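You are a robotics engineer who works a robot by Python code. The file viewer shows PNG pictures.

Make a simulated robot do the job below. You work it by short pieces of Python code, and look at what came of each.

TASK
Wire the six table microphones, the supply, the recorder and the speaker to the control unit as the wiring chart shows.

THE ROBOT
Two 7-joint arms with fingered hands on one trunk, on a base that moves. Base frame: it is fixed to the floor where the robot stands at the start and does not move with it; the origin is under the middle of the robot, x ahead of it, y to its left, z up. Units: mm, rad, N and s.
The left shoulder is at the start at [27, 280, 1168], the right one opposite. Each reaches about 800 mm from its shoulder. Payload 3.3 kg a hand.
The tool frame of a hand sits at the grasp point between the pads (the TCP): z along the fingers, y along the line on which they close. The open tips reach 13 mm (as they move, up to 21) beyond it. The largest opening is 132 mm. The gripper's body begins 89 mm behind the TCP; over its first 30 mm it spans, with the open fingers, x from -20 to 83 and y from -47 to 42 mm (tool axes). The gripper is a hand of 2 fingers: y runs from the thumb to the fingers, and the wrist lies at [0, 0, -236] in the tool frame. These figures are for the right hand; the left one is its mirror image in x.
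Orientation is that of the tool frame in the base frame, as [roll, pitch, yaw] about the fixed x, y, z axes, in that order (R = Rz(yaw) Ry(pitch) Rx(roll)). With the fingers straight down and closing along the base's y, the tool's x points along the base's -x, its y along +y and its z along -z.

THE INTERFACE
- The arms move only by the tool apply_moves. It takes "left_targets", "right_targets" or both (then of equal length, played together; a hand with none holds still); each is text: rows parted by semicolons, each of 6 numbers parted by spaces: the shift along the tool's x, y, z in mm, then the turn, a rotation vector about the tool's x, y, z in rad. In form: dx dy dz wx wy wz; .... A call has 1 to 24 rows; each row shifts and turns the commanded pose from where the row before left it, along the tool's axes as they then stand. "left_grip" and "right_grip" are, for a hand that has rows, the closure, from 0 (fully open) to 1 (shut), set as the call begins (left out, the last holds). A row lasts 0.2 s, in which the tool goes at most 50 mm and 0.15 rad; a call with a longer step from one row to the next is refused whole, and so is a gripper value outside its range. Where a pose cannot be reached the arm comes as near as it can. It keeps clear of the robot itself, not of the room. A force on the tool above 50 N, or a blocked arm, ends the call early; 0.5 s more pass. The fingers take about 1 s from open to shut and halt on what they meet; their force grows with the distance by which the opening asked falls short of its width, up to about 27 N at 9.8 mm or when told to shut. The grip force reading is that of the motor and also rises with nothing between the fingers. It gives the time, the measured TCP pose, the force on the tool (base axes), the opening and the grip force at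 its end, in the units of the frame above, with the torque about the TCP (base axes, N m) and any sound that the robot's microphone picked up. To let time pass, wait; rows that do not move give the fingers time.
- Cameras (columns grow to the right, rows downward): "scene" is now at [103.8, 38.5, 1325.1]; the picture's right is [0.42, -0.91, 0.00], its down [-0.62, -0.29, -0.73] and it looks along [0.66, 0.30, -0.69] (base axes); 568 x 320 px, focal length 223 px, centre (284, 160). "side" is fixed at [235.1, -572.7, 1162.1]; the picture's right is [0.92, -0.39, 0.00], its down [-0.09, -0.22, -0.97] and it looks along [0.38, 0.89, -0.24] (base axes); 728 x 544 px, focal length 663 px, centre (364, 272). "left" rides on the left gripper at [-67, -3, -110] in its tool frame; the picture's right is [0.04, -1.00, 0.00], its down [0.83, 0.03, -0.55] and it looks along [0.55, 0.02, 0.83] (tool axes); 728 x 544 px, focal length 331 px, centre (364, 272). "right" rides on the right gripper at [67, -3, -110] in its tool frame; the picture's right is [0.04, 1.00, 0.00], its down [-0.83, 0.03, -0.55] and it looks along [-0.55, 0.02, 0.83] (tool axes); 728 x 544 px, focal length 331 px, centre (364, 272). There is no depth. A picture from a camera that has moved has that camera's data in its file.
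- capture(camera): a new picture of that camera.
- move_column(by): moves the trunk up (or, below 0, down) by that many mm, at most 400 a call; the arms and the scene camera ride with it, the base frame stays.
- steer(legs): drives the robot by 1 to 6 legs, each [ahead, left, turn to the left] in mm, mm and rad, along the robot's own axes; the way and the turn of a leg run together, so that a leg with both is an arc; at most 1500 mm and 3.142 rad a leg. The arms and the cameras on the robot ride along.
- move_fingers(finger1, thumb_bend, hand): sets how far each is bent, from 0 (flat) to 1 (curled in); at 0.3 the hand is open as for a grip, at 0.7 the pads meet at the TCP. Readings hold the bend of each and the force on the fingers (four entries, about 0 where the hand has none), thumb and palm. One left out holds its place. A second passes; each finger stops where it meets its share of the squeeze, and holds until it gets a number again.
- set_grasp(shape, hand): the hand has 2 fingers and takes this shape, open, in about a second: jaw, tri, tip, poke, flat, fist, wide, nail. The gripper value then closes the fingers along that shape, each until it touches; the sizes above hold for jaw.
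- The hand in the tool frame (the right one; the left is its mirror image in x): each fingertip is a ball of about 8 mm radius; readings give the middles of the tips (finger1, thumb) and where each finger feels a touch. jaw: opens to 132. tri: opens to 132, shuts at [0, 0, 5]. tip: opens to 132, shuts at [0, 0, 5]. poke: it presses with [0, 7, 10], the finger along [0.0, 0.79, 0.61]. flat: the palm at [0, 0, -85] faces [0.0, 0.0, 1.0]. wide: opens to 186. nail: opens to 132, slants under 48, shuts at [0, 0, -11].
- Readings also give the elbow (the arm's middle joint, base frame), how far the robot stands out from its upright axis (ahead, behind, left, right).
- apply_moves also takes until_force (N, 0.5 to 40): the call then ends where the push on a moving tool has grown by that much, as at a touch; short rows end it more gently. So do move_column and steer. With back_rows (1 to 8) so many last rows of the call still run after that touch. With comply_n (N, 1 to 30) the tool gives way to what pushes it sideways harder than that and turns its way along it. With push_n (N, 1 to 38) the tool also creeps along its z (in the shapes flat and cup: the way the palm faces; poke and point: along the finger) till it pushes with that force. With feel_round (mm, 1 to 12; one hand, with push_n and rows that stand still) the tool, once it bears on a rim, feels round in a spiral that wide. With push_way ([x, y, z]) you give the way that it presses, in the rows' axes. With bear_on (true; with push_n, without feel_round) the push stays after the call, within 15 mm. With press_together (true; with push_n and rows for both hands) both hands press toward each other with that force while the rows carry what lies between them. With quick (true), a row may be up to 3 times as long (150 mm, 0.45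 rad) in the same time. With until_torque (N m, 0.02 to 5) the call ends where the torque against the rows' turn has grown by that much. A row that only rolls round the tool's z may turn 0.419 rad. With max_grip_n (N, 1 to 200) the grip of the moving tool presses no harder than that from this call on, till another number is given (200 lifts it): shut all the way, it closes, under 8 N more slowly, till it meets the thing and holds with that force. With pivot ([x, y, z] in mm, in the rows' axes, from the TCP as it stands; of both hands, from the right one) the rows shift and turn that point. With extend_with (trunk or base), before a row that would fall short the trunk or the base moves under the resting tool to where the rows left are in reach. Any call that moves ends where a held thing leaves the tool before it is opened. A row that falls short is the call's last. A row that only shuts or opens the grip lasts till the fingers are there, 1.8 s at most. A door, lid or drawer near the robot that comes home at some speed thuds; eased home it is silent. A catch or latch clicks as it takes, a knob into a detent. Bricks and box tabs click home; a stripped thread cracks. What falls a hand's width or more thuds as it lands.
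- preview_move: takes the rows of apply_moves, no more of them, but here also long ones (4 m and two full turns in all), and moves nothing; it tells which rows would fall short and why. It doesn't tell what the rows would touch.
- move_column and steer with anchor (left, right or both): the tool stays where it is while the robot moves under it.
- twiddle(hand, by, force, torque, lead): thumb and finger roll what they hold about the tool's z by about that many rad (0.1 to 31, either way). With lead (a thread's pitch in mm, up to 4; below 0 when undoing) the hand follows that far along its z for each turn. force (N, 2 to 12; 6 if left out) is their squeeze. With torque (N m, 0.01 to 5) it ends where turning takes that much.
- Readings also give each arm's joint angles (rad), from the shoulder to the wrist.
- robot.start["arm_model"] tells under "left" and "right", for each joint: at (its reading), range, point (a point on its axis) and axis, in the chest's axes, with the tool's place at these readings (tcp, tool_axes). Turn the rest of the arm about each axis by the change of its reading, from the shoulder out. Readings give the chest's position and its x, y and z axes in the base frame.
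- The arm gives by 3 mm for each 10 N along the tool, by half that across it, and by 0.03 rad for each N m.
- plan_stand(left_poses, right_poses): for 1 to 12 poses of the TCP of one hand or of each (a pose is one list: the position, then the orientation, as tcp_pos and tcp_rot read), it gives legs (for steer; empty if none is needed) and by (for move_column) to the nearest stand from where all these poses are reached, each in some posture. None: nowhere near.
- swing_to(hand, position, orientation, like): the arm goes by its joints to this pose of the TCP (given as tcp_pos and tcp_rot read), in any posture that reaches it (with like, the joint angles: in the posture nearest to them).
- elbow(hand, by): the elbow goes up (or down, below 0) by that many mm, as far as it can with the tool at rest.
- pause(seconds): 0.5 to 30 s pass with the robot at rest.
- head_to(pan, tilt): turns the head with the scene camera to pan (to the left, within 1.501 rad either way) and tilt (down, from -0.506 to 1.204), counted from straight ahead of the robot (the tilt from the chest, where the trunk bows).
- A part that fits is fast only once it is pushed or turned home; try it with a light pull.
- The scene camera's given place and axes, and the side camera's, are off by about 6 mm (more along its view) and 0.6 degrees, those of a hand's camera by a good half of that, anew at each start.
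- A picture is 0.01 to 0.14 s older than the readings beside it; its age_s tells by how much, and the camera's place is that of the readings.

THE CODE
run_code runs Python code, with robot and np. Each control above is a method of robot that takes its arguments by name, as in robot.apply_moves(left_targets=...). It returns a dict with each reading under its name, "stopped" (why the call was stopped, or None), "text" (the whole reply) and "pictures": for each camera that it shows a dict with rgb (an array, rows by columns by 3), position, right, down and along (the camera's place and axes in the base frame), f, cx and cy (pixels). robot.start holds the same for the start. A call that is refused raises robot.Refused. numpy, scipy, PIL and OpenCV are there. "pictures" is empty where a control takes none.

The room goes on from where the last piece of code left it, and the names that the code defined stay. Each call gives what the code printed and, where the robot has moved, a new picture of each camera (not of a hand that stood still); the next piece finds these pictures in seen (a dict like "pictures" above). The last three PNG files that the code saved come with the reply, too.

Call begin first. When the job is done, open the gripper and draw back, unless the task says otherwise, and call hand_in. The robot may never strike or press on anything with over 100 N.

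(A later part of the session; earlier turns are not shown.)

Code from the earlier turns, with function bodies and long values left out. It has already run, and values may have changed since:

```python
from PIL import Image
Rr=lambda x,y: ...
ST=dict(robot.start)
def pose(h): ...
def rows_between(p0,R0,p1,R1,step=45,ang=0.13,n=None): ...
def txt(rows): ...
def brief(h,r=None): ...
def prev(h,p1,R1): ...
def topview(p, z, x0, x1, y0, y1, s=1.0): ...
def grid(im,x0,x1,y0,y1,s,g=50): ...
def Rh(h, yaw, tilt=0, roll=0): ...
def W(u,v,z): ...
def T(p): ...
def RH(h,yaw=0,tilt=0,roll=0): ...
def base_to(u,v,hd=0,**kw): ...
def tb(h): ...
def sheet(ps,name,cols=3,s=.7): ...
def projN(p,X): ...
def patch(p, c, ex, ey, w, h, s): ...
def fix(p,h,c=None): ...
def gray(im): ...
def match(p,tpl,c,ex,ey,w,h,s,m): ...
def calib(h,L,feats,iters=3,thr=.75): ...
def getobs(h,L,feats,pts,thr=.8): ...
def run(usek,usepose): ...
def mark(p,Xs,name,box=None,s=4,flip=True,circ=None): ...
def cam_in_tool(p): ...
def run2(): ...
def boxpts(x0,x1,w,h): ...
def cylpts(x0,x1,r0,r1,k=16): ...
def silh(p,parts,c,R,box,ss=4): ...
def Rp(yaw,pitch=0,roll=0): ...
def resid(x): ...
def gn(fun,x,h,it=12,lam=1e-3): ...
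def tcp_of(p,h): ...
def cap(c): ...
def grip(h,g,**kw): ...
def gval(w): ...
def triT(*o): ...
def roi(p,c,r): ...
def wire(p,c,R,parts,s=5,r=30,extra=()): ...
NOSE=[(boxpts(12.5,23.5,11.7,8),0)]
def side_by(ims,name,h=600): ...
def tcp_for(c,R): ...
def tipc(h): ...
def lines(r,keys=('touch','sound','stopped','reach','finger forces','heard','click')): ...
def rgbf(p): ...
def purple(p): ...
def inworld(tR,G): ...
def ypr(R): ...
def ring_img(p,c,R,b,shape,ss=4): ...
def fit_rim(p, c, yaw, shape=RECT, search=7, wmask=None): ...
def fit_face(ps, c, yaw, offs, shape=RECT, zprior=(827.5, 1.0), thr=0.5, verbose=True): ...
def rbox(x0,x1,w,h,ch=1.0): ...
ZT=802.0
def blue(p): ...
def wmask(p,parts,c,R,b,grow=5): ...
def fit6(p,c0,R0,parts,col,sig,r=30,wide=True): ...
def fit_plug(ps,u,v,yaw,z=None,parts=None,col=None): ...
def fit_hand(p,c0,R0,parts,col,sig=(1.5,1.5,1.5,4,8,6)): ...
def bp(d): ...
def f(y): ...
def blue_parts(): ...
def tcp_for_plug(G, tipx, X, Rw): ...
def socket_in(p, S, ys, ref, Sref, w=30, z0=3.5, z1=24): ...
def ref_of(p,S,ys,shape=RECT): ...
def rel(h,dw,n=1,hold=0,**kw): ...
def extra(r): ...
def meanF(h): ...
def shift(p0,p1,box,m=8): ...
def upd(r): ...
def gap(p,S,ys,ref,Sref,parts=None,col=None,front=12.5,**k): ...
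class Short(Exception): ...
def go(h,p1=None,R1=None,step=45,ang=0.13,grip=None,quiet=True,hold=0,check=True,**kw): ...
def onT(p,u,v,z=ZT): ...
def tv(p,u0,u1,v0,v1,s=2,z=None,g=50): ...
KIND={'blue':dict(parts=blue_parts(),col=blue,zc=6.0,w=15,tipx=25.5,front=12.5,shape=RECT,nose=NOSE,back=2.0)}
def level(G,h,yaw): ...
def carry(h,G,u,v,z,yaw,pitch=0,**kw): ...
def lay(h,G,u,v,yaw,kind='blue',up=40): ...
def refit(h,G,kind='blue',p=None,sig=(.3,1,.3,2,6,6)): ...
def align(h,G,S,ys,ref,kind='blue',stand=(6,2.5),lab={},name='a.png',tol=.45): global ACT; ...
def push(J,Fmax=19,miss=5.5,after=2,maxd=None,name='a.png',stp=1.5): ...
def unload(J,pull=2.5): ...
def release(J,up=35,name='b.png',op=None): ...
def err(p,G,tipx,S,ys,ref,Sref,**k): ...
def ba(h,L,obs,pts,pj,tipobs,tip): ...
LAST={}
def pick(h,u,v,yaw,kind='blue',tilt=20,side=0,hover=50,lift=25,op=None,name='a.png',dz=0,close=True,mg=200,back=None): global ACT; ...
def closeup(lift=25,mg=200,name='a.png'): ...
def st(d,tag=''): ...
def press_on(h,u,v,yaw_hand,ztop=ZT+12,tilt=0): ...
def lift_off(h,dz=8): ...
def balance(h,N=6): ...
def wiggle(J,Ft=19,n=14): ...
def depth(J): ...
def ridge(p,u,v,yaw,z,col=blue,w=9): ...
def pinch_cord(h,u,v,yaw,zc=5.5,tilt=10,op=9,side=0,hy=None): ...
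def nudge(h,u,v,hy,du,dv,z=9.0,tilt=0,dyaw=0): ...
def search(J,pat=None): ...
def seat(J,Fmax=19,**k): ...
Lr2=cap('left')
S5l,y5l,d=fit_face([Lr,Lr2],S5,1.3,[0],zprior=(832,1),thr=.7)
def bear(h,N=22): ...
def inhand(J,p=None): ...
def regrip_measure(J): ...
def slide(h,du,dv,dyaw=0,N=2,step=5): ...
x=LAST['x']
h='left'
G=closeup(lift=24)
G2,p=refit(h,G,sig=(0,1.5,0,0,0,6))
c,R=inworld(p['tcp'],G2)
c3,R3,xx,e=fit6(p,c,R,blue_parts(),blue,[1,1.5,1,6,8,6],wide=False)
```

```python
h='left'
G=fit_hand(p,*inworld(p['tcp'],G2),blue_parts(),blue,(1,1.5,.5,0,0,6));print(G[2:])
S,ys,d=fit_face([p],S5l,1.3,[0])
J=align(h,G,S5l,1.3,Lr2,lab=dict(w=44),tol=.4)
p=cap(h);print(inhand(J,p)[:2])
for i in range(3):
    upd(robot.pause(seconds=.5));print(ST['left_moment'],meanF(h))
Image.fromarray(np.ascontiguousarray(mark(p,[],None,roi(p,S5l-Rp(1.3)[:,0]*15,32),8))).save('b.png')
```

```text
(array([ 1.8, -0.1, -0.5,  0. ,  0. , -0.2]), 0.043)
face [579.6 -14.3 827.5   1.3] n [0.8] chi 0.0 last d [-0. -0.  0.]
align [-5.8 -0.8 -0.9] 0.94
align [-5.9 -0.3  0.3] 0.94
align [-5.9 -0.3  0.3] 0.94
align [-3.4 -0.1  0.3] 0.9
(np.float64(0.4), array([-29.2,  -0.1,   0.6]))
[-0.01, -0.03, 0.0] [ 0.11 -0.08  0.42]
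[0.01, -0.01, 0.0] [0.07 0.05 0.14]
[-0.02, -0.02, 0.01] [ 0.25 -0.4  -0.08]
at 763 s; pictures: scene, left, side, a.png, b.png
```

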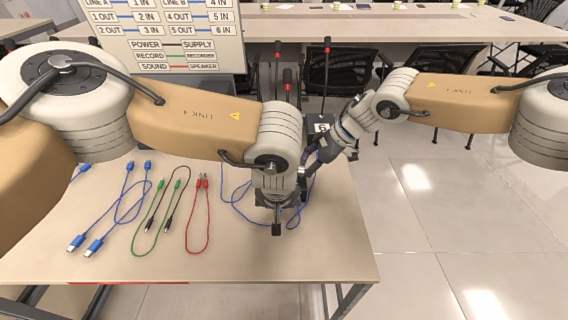

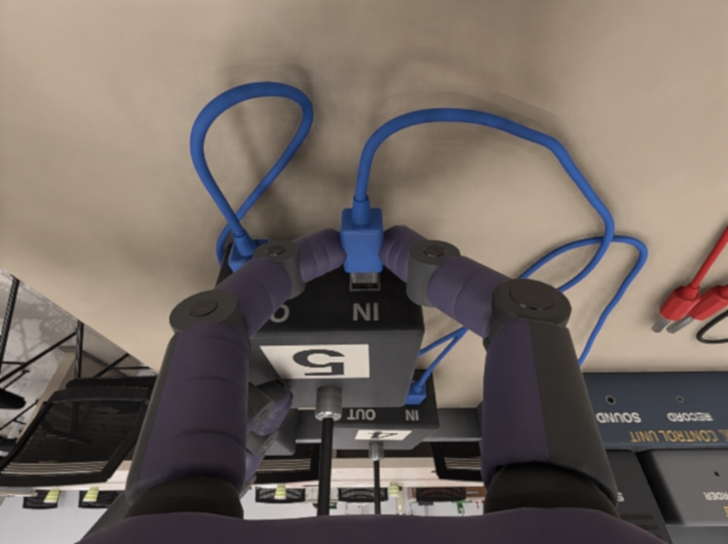

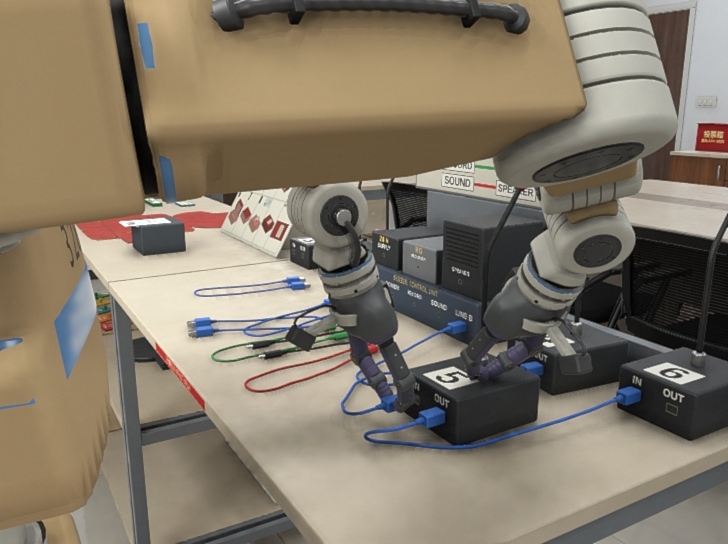

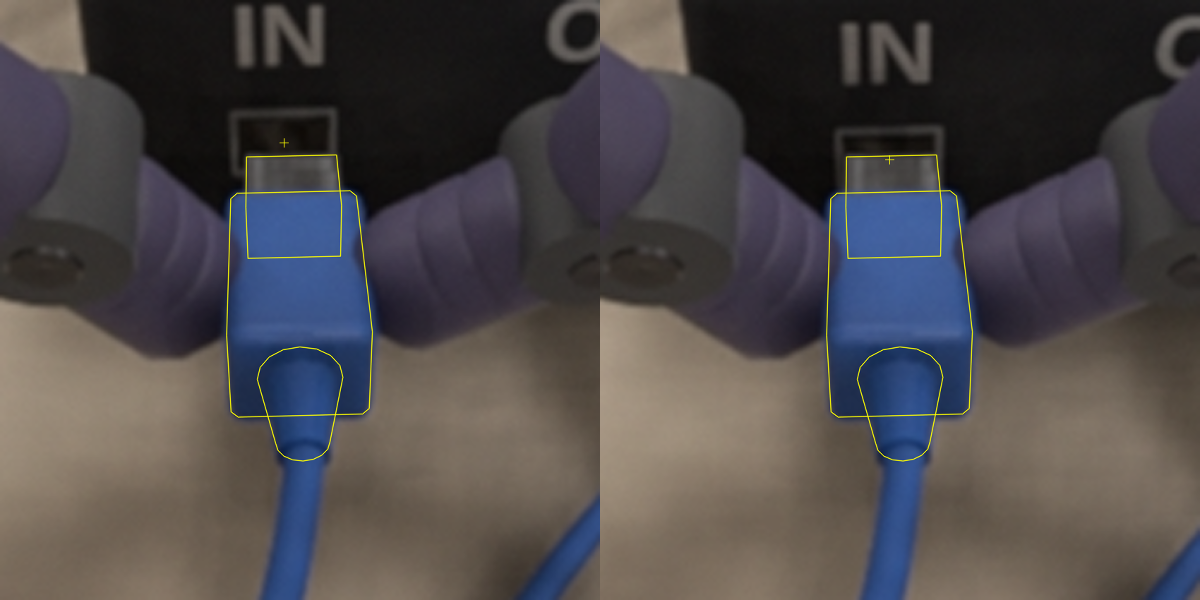

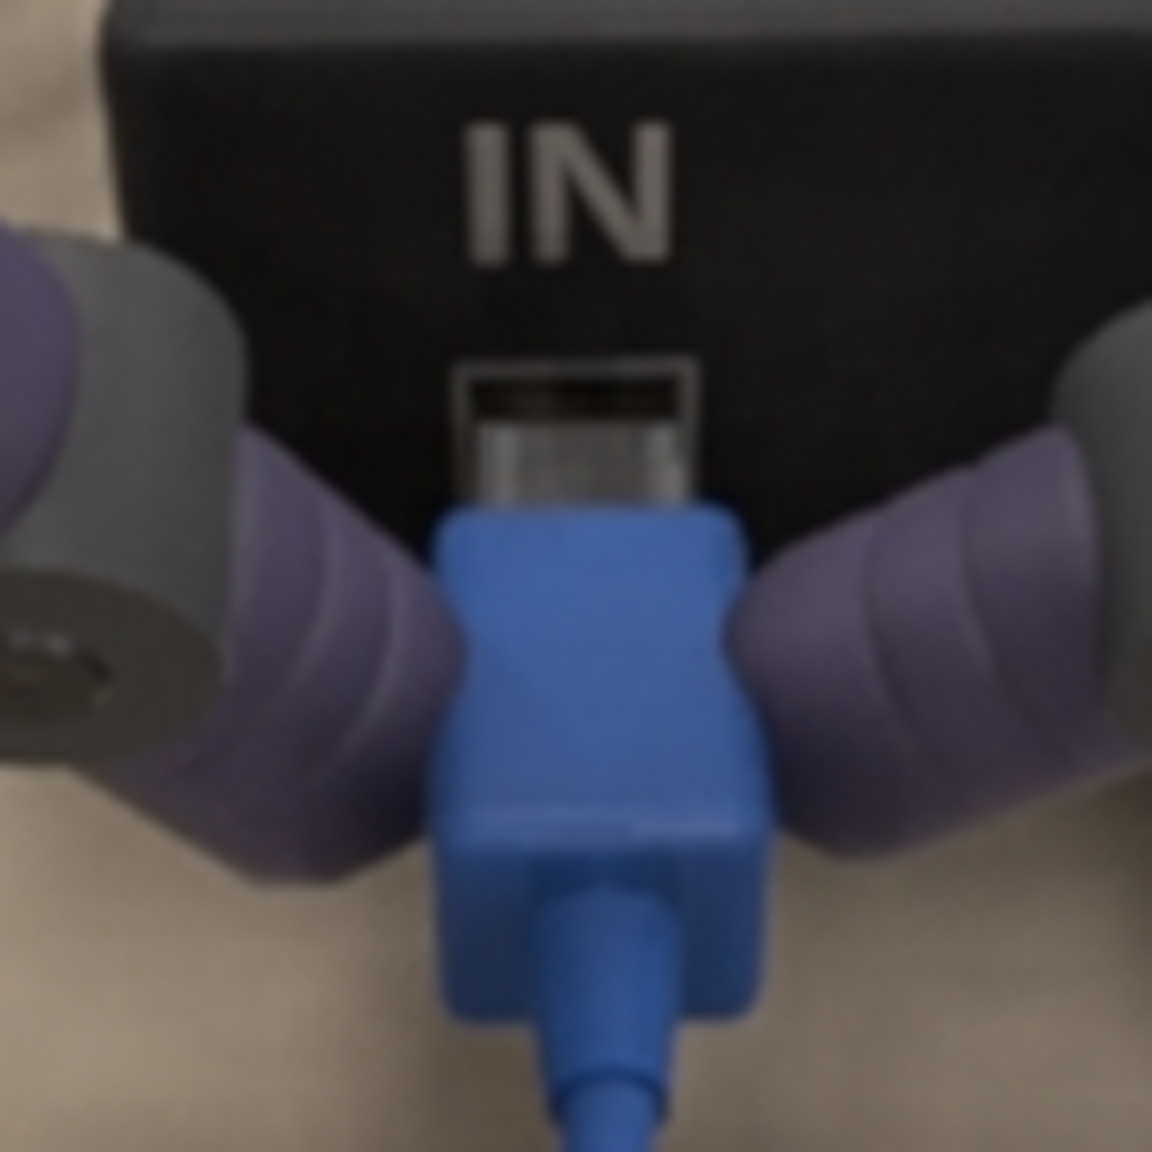

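```python
def push2(J,Fmax=19,miss=5.5,after=2,name='a.png',stp=1.5,look=True,gy=.1,gz=.12,nmax=40,maxd=None,dmiss=4.5):
    h=J['h'];K=KIND[J['kind']];Rs=Rp(J['ys']);nose=K['tipx']-K['front'];maxd=maxd or nose+9
    snap=False;cnt=0;F=Rs.T@meanF(h);why='steps';vis=0.
    for k in range(nmax):
        d=depth(J)[0]
        lat=np.clip(np.where(np.abs(F[1:])>1.5,F[1:]*[gy,gz],0),-.5,.5) if d>3 else np.zeros(2)
        lat[0]+=np.clip(-vis*.5,-.5,.5) if abs(vis)>.4 and d>3 else 0
        r=rel(h,Rs@np.r_[stp if -F[0]<9 else 1.0,lat],1,3);F=Rs.T@meanF(h);d=depth(J)
        M=Rs.T@(np.array(ST[h+'_moment'])*1000+np.cross(pose(h)[0]-J['S'],meanF(h)))
        s='%s F%s M%s'%(d,F.round(1),M.round(0))
        if look and d[0]>1:
            try:
                yw,off,G2,p=inhand(J);vis=0 if np.isnan(off[1]) else off[1];s+=' yaw %s off %s inhand %s'%(yw,off,G2[2][:2])
            except Exception as ex: s+=str(ex)
        print(s)
        if r.get('heard'): snap=True
        if snap:
            cnt+=1
            if cnt>after: why='snap';break
        if d[0]<dmiss and -F[0]>miss and not snap: why='miss';break
        if -F[0]>Fmax: why='force';break
        if d[0]>maxd: why='depth';break
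    print('end:',why,'snap',snap)
    p=cap(h);J['ims']=J['ims'][-1:]+[wire(p,*inworld(p['tcp'],J['G']),K['parts']+K['nose'],r=35)];side_by(J['ims'],name)
    return snap,why
rel('left',Rp(1.3)[:,1]*.3,1,1)
res=push2(J)
```

```text
[-2.6  1.   0.8] F[ 0.  -0.3  0.1] M[-4. 24. 18.]
[-1.3  1.6  1. ] F[ 0.4  0.4 -0.3] M[ -5. -15. -51.]
[-0.5  2.8 -1.3] F[ 0.2 -0.4  0. ] M[ 28. -33. -20.]
[1.7 1.6 0.6] F[ 0.1 -0.3 -0.5] M[ 31. -18.  37.] yaw 0.7 off [-23.    1.7   0.2] inhand [0.3 0.2]
[ 3.4  2.  -0.4] F[-2.5 -0.2  0.1] M[ 3. -7. 11.] yaw 1.1 off [-22.2   1.8   0.3] inhand [0.1 0. ]
[ 3.8  2.1 -0.9] F[-1.  -0.9 -1. ] M[-33.  -6. -16.] yaw 0.3 off [-20.1   0.9  -0.7] inhand [0.  0.2]
[5.7 0.5 0.1] F[-1.  -0.2 -0.6] M[6. 9. 5.] yaw 0.7 off [-19.7   0.6   0.2] inhand [-0.1  0.4]
[ 6.6  1.  -1.1] F[-2.8 -0.2 -0.1] M[19. 27. 27.] yaw 1.1 off [-16.7   0.3  -1.1] inhand [0.  0.2]
[ 8.7  0.8 -1. ] F[-4.7  0.9 -1.1] M[ 1. -4. -4.] yaw 1.2 off [-17.8   0.1   0.1] inhand [-0.2  0.3]
[10.2  0.1  0.2] F[-5.   1.  -0.6] M[-32.  -6.  12.] yaw 1.2 off [-15.7  -0.3  -0.7] inhand [-0.2  0.3]
[10.7  0.4 -0.2] F[-7.3 -0.1 -0.2] M[-2. -9. 54.] yaw 1.0 off [-14.8  -0.1  -1.3] inhand [-0.1  0.3]
[ 9.7 -0.7 -0.1] F[-10.2   0.3  -1.3] M[ -8. -13.  -2.] yaw 1.0 off [-14.5  -0.1  -1.2] inhand [-0.5  0.3]
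[ 9.8 -0.7  0. ] F[-12.    0.4  -1. ] M[  6. -55. -36.] yaw 1.0 off [-14.5  -0.2  -1.1] inhand [-0.6  0.2]
[10.1 -0.7 -0.1] F[-14.8   0.7  -0.8] M[ 20. -35.   7.] yaw 0.8 off [-14.7  -0.2  -0.9] inhand [-0.9  0.3]
[10.7 -0.6 -1.3] F[-17.3   1.3  -0.9] M[  3. -56. -24.] yaw 1.0 off [-14.5  -0.2  -1. ] inhand [-1.   0.2]
[10.7 -0.6 -1.4] F[-18.    1.6  -1. ] M[ 13. -51.   0.] yaw 1.1 off [-14.4  -0.2  -1. ] inhand [-0.9  0.1]
[11.  -0.9 -1.5] F[-18.8   3.3  -0.5] M[ -6. -36.   8.] yaw 1.5 off [-14.4  -0.5  -1.1] inhand [-1.1  0.2]
[13.3 -0.8 -1.4] F[-19.2   2.3  -1.3] M[-14. -79. -19.] yaw 1.7 off [-12.9  -0.4  -1.6] inhand [-1.4  0.1]
end: force snap False
at 780 s; pictures: scene, left, side, a.png
```

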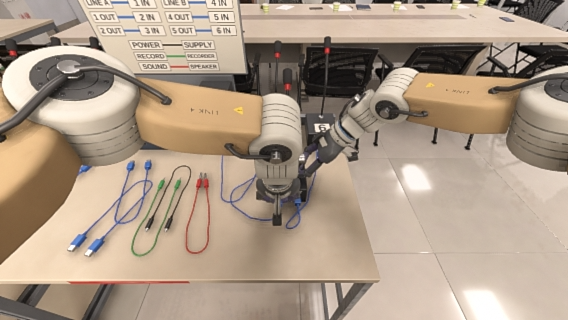

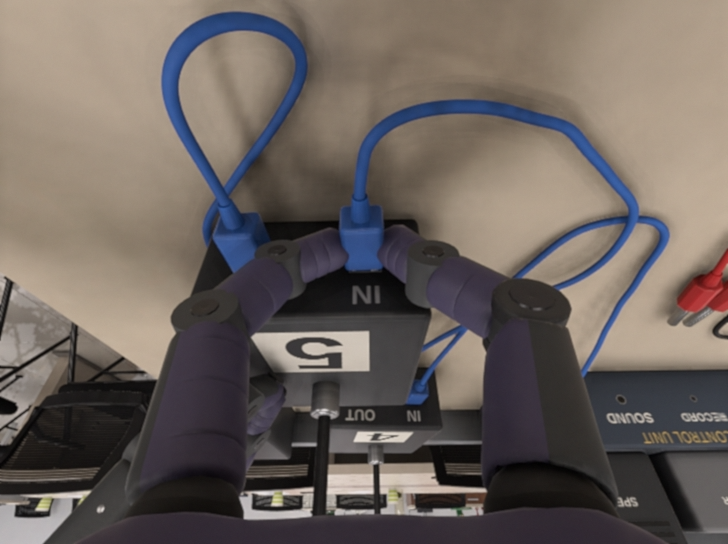

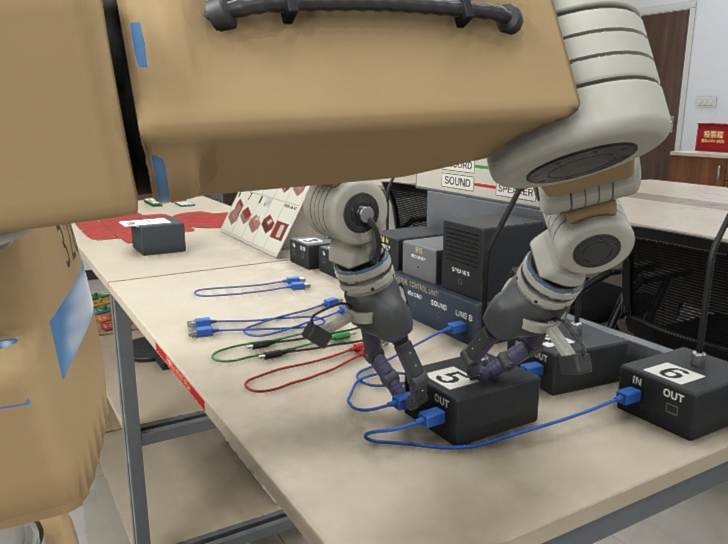

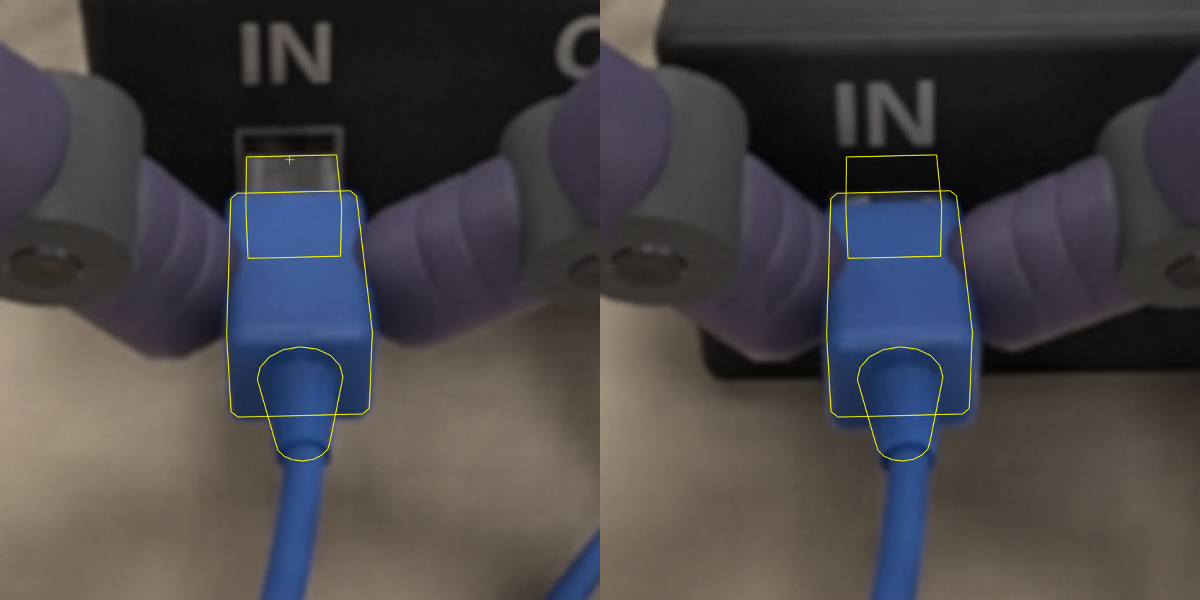

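```python
def stp2(J,d,show=True):
    h=J['h'];Rs=Rp(J['ys']);r=rel(h,Rs@np.array(d,float),1,3);F=Rs.T@meanF(h)
    M=Rs.T@(np.array(ST[h+'_moment'])*1000+np.cross(pose(h)[0]-J['S'],meanF(h)))
    if show: print(np.round(d,1),'d',depth(J),'F',F.round(1),'M',M.round(0))
    return r,F,M
for d in ([-.5,.3,-.6],[0,.2,-.5],[.3,0,-.4]):
    r,F,M=stp2(J,d)
    if r.get('heard'): break
yw,off,G2,p=inhand(J);print(yw,off,T(tipc('right')).round(1),T(meanF('right')).round(1))
Image.fromarray(np.ascontiguousarray(mark(p,[],None,roi(p,S5l-Rp(1.3)[:,0]*15,32),6))).save('b.png')
```

```text
HEARD snap t 781.1
[-0.5  0.3 -0.6] d [16.1  0.2 -2. ] F [-9.9  1.  -1.2] M [-34. -59. -10.]
1.2 [-9.  -0.2 -1.6] [633.8 -65.3 865.3] [ 4.  -0.7 22.1]
at 781 s; pictures: scene, left, side, b.png
```

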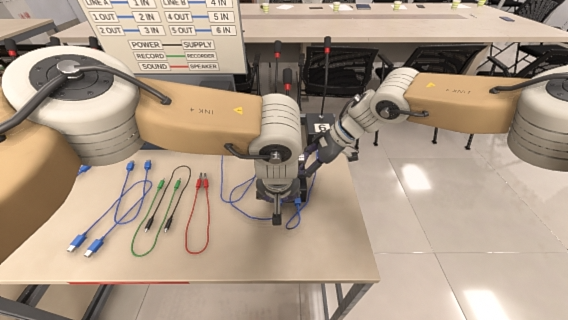

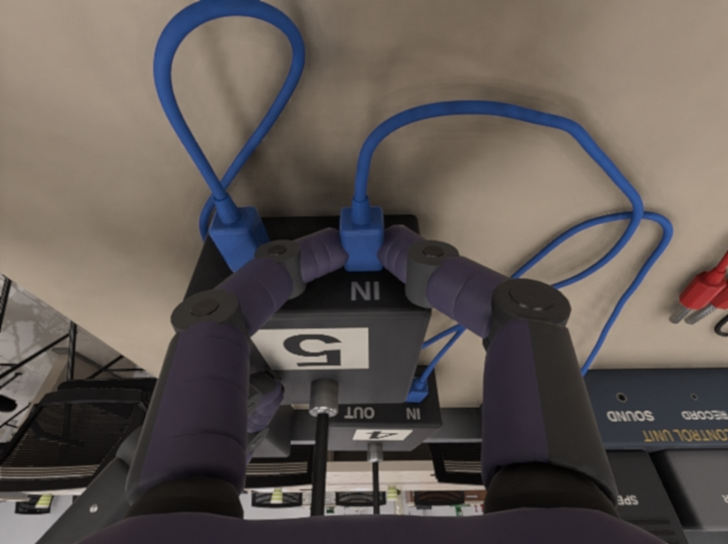

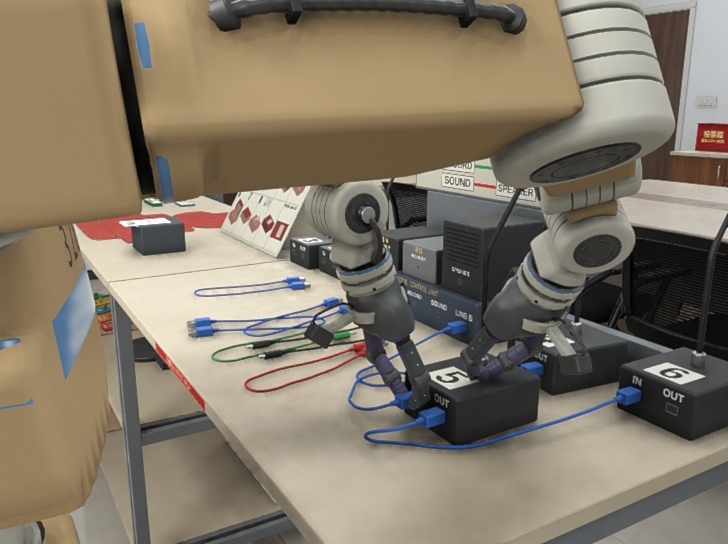

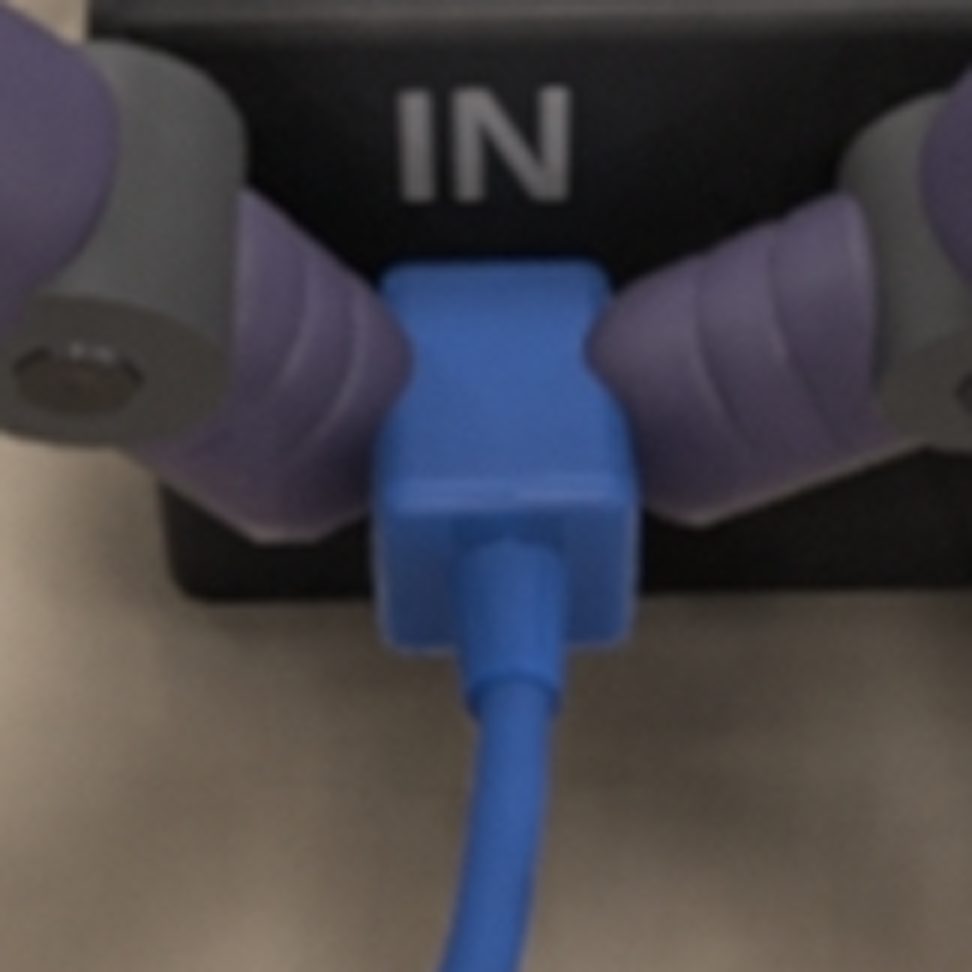

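```python
stp2(J,[1,0,-.3])
unload(J)
J['S']=S5l+Rp(1.3)[:,0]*2
release(J)
lift_off('right',12)
go('right',pose('right')[0]+W(0,-40,70),None,step=20)
go('left',pose('left')[0]+W(-20,20,70),None,step=20,hold=2)
pl=cap('left');Image.fromarray(np.ascontiguousarray(pl['rgb'][::-1,::-1])).save('a.png')
```

```text
[ 1.   0.  -0.3] d [16.3  0.3 -2.1] F [-9.8  0.6 -1.2] M [ 12. -34.   6.]
unload [[-10, 1, -1], [-6, 0, -2], [1, -1, -2], [2, -1, -1]]
gap (np.float64(-0.6), array([ 0.6,  0.1,  0. ,  0. ,  0. , -0.6]), 0.73, 0.106)
   ( stopped in row 4 (right hand): the held thing left the tool; the comma )
at 793 s; pictures: scene, right, left, side, b.png, a.png
```

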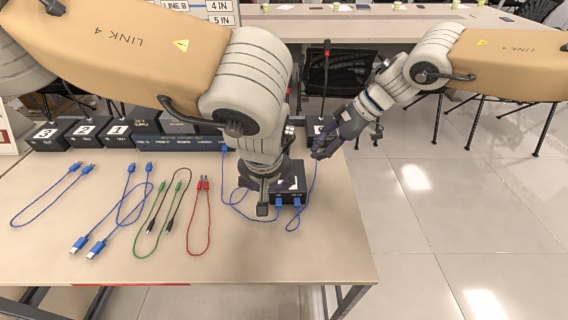

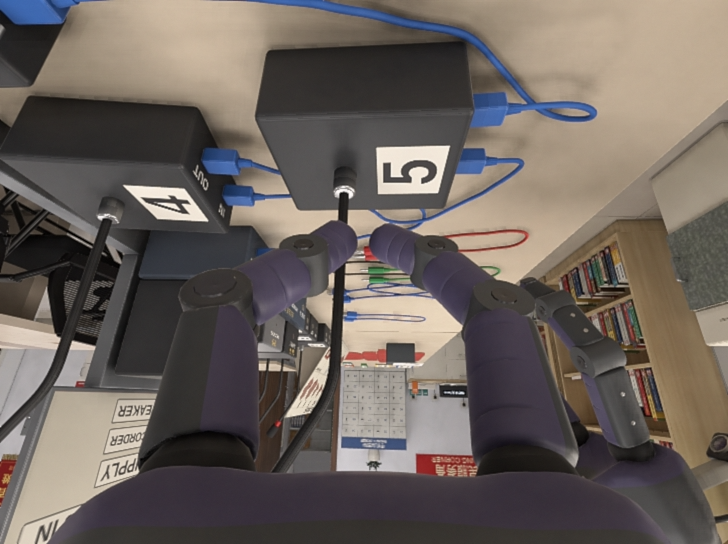

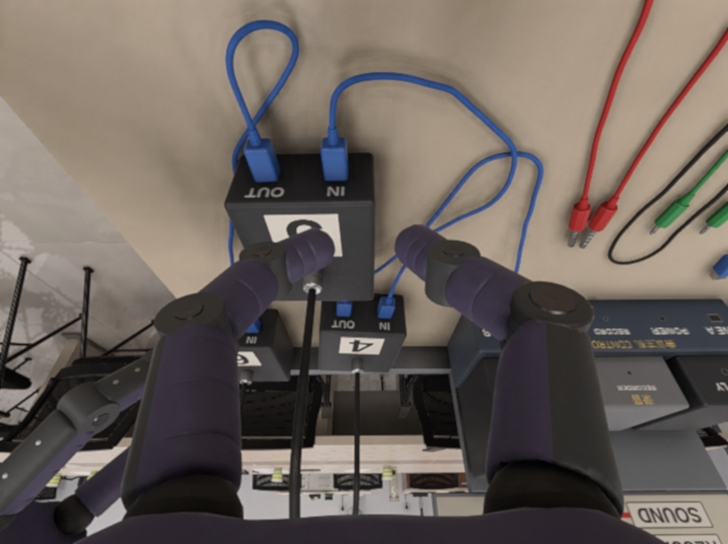

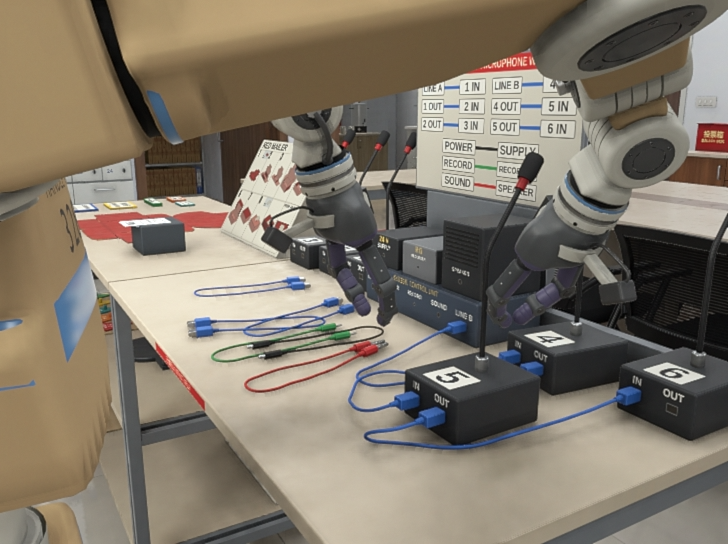

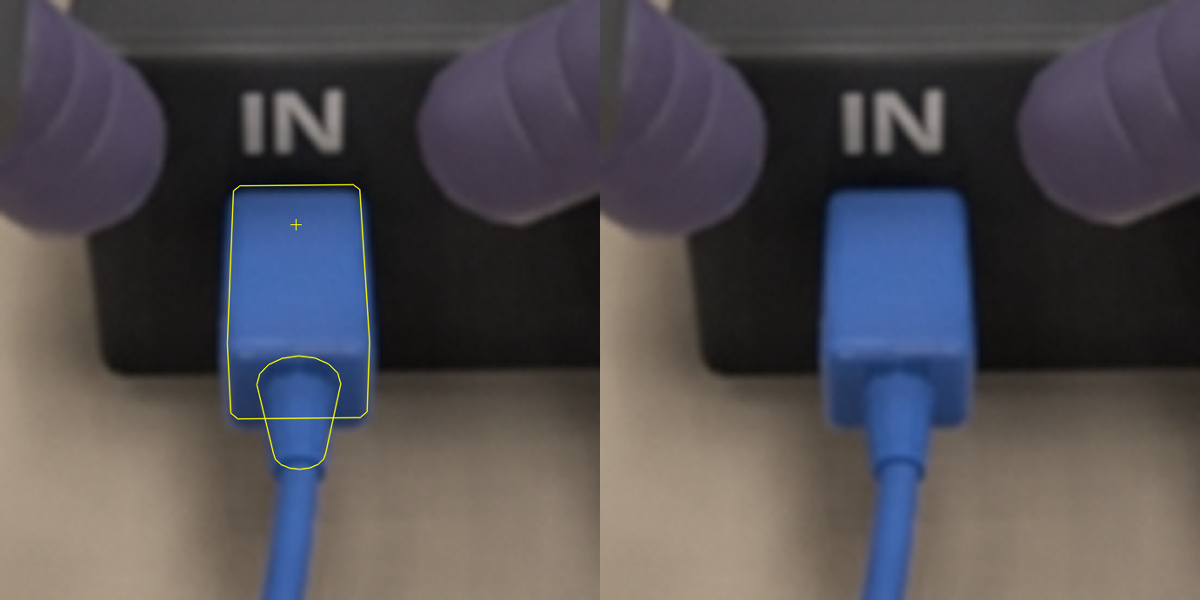

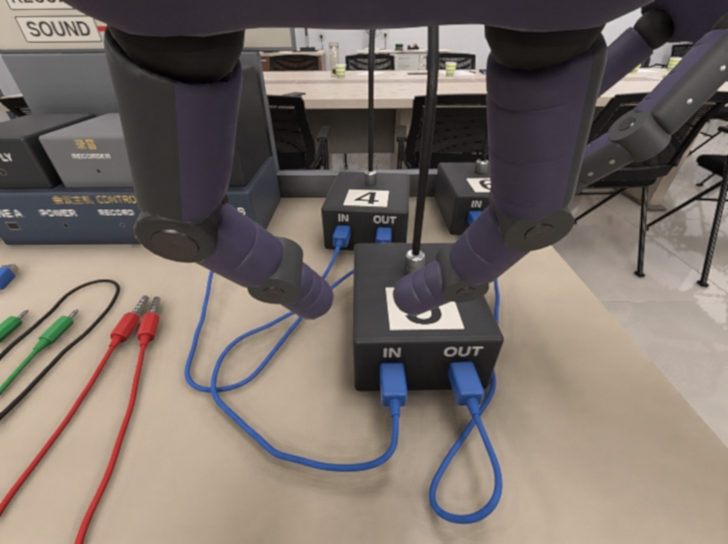

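```python
R=RH('right',85,35)
go('right',W(500,-170,990),None,step=30)
go('left',W(500,150,990),RH('left',0,15),step=35)
go('right',W(490,-260,990),RH('right',0,15),step=35,grip=gval(26))
go('left',W(490,230,990),None,step=35)
tb('left');tb('right')
base_to(60,-30)
base_to(60,520)
base_to(110,520)
```

```text
left T [487.7 230.2 988.4] F [ 0.1  0.1 -0.6] J [2.335, 0.675, -2.004, 2.232, -1.25, 0.202, 1.511]
right T [ 491.3 -260.1  991.8] F [ 0.1 -0.4  0.2] J [2.327, 0.581, -1.988, 2.197, -1.222, 0.215, 1.576]
base [ 57.6 -27.6] -0.14 None
base [ 57.3 516.5] 0.49 None
base [109.9 517. ] 0.38 None
at 806 s; pictures: scene, right, left, side
```

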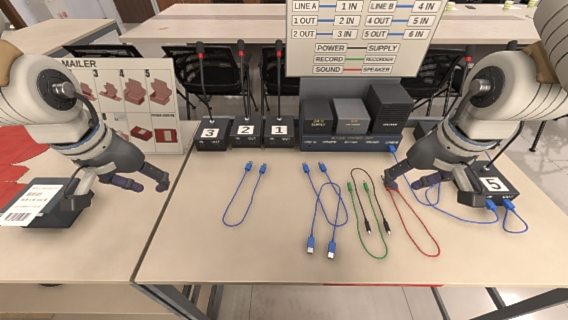

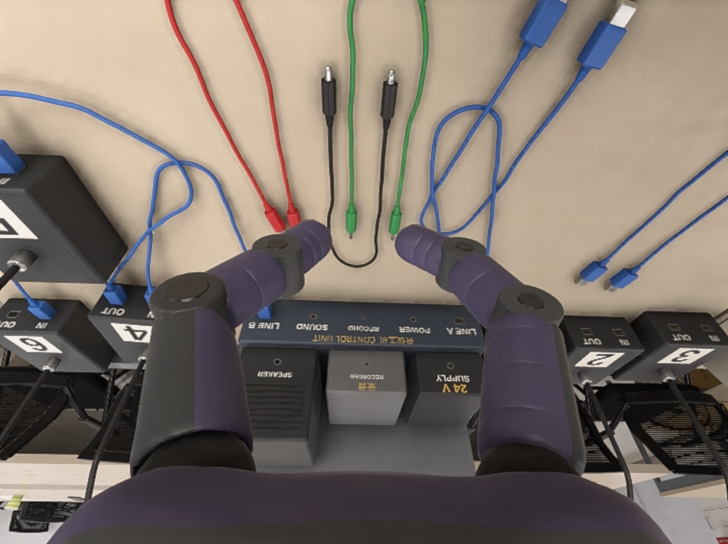

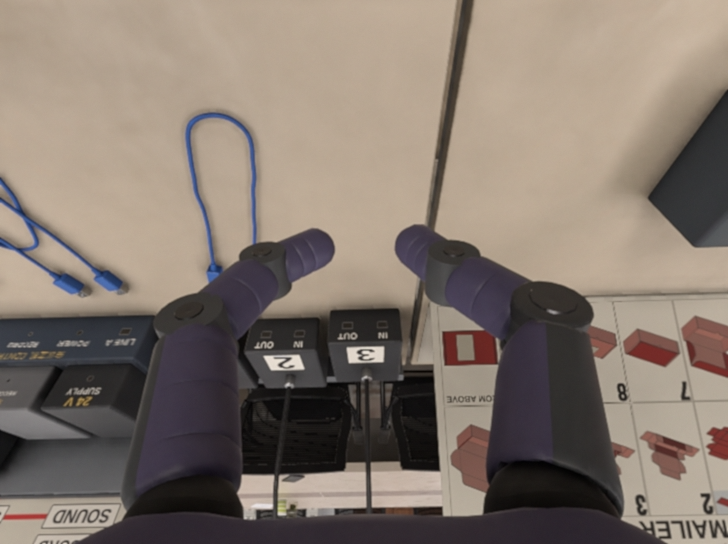

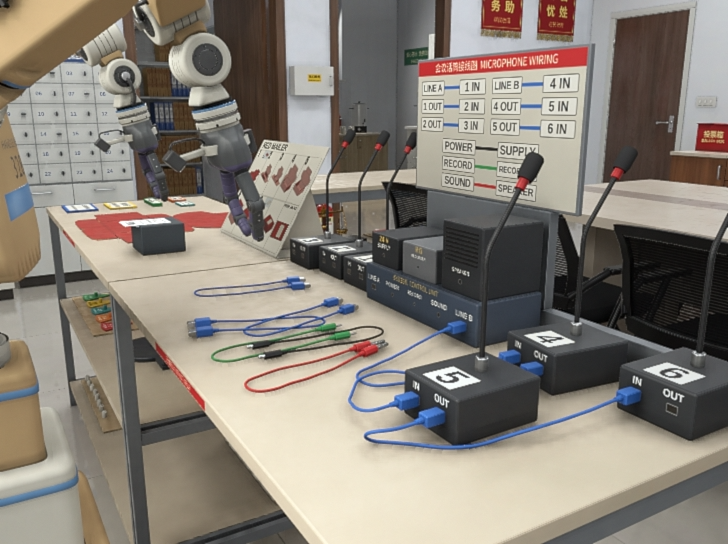

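```python
h='right';ACT=h
R=RH(h,0,10)
go(h,W(600,425,925),R,step=35,hold=3,grip=0.3)
p1=cap(h)
go(h,W(670,425,905),R,step=35,hold=3)
p2=cap(h)
side_by([tv(p1,420,740,330,520,3,ZT+3,50),tv(p2,480,800,330,520,3,ZT+3,50)],'a.png',960)
```

```text
at 810 s; pictures: scene, right, side, a.png
```

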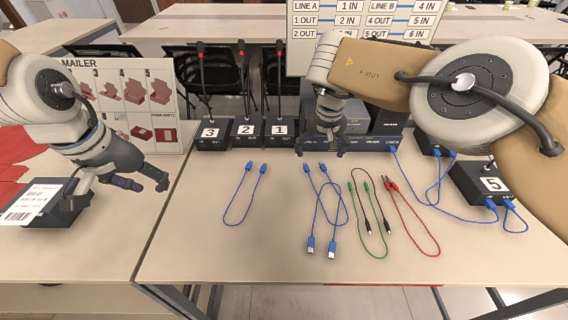

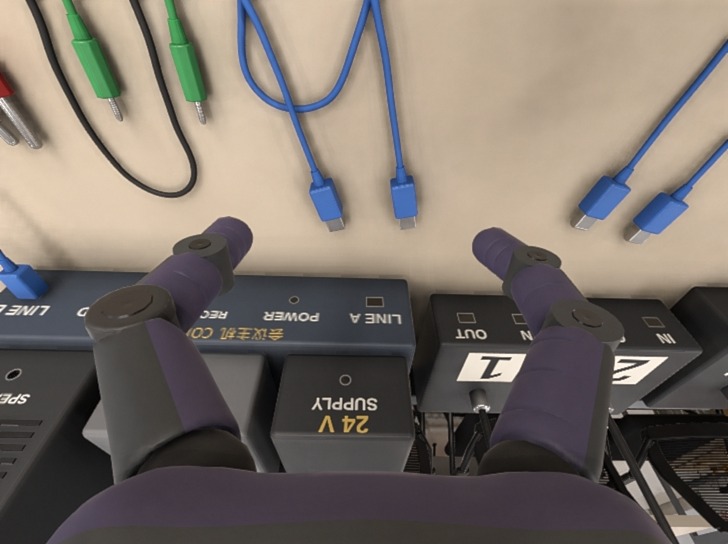

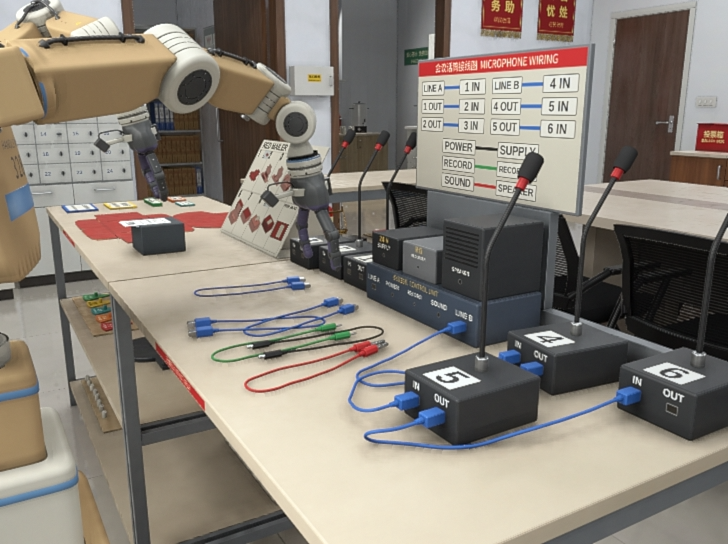

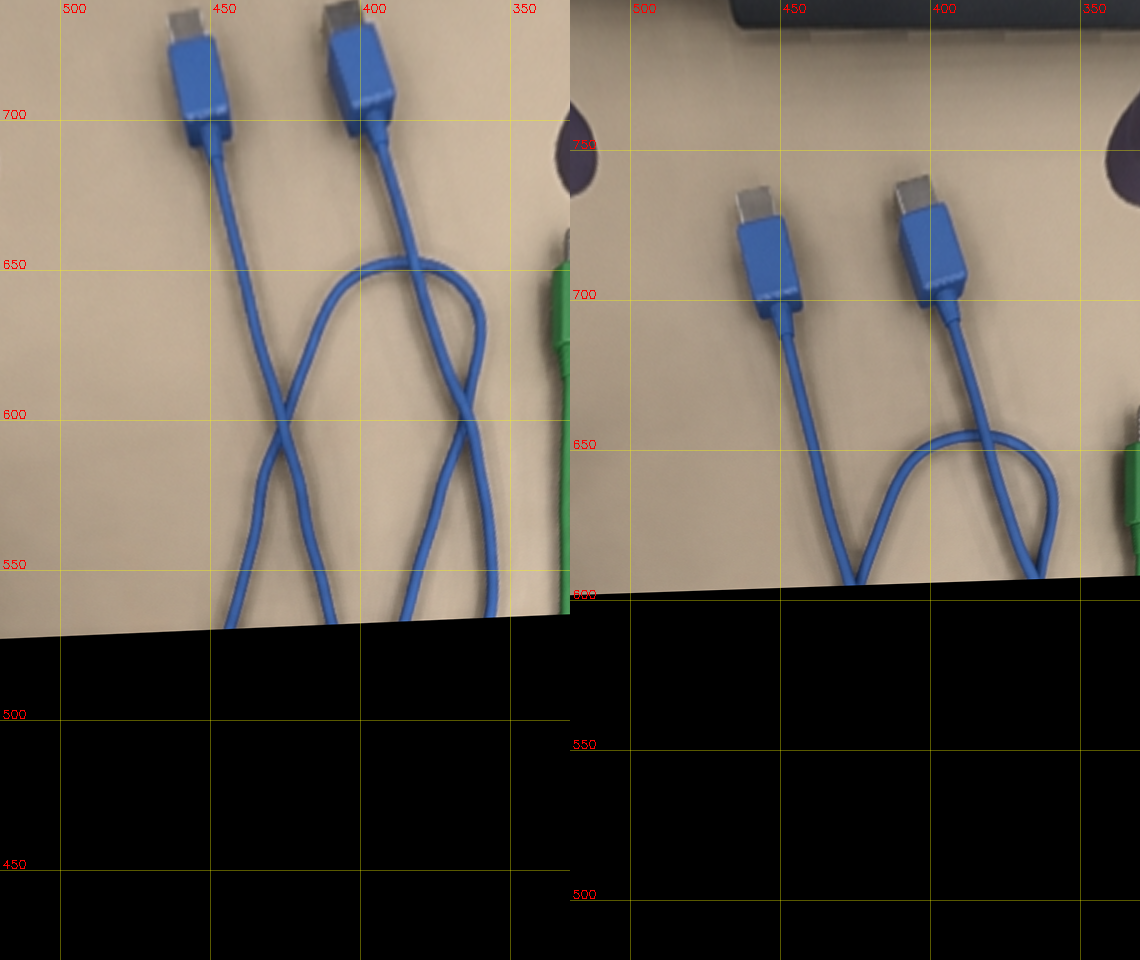

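```python
h='right'
go(h,W(520,410,915),RH(h,0,5),step=35,hold=3)
p3=cap(h)
side_by([tv(p3,420,670,330,500,4,ZT+3,50),tv(p3,495,555,360,420,14,ZT+4,50),tv(p1,570,630,395,455,14,ZT+4,50)],'a.png',800)
side_by([tv(p1,570,670,335,435,8,ZT+4,50)],'b.png',800)
```

```text
at 813 s; pictures: scene, right, side, b.png
```

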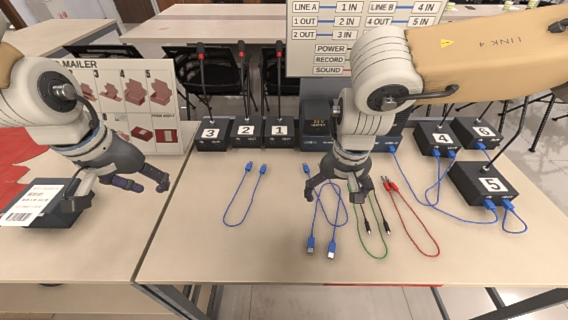

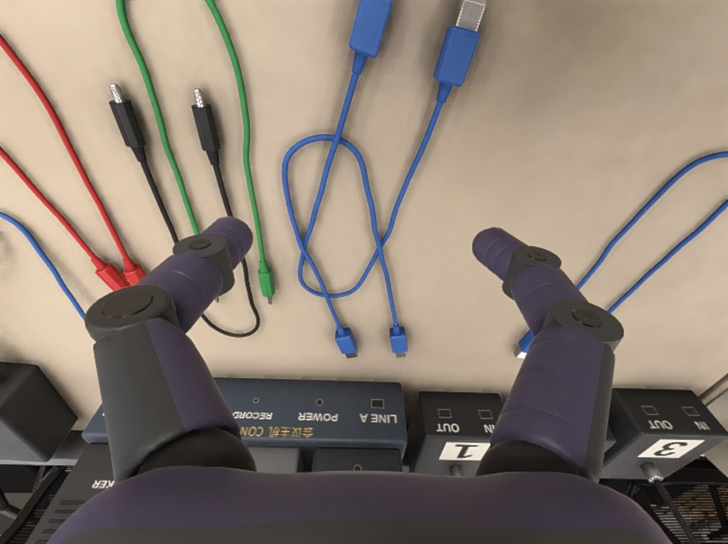

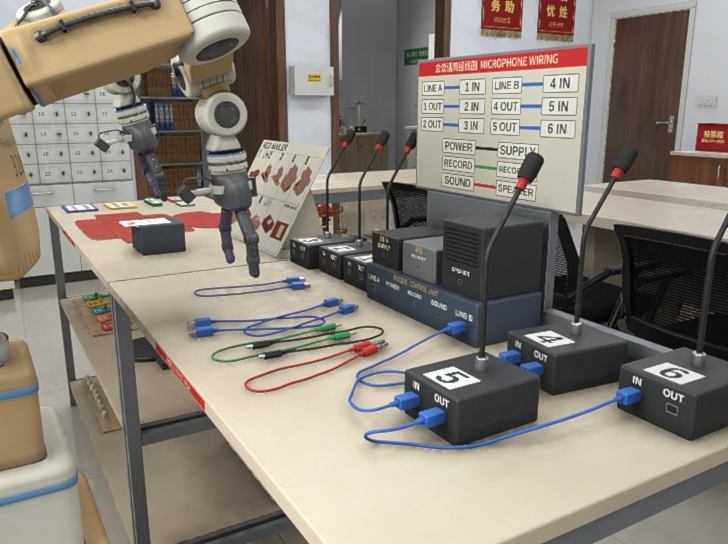

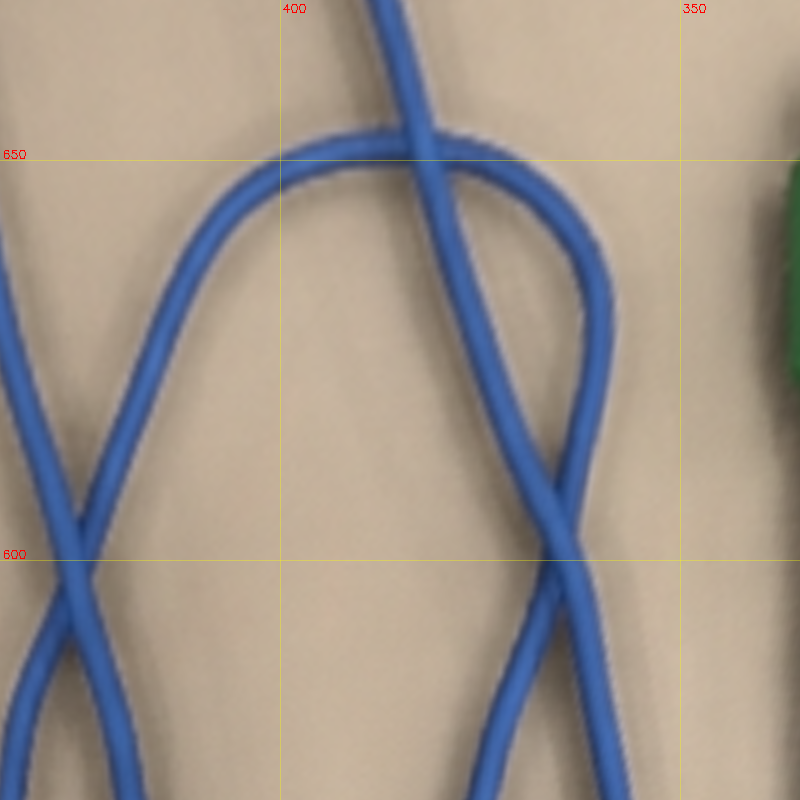

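```python
side_by([tv(p3,420,670,330,500,3,ZT+3,50),tv(p3,495,555,360,420,12,ZT+4,50)],'c.png',720)
```

```text
at 813 s; pictures: c.png
```

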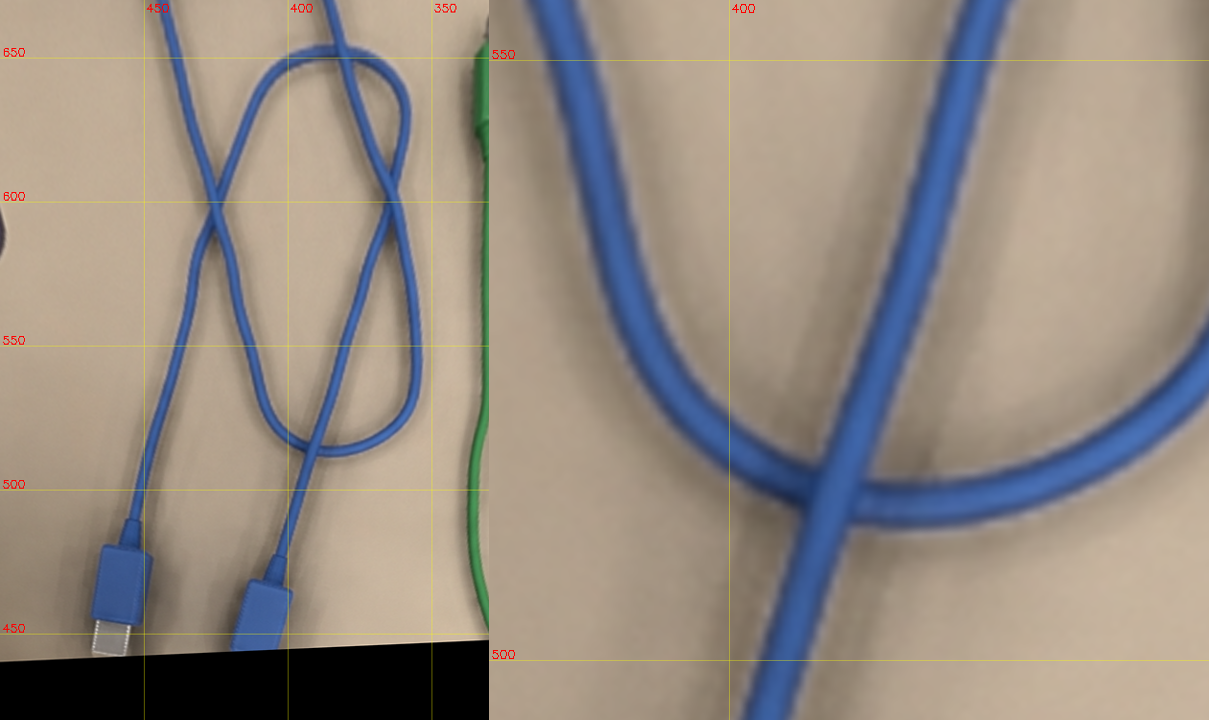

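```python
h='right';ACT=h
go(h,W(560,380,950),RH(h,0,20),step=35,grip=gval(60))
base_to(188,500)
go(h,W(715,424,880),RH(h,0,22),step=30,hold=4)
A1=cap(h)
go(h,W(745,410,855),RH(h,0,22),step=30,hold=4)
A2=cap(h)
go(h,W(745,436,875),RH(h,0,22),step=30,hold=4)
A3=cap(h)
SA,ysA,d=fit_face([A1,A2,A3],W(789,424,832),0,[0],zprior=(832,1.5))
side_by([mark(q,[SA],None,roi(q,SA,45),4) for q in(A1,A2,A3)],'a.png',450)
Image.fromarray(tv(A1,740,830,250,600,4,ZT,50)).save('b.png')
```

```text
base [191.3 499.9] 0.21 None
face [789. 424. 832.   0.] n [] chi 0.0 last d [0. 0. 0.]
at 820 s; pictures: scene, right, left, side, a.png, b.png
```

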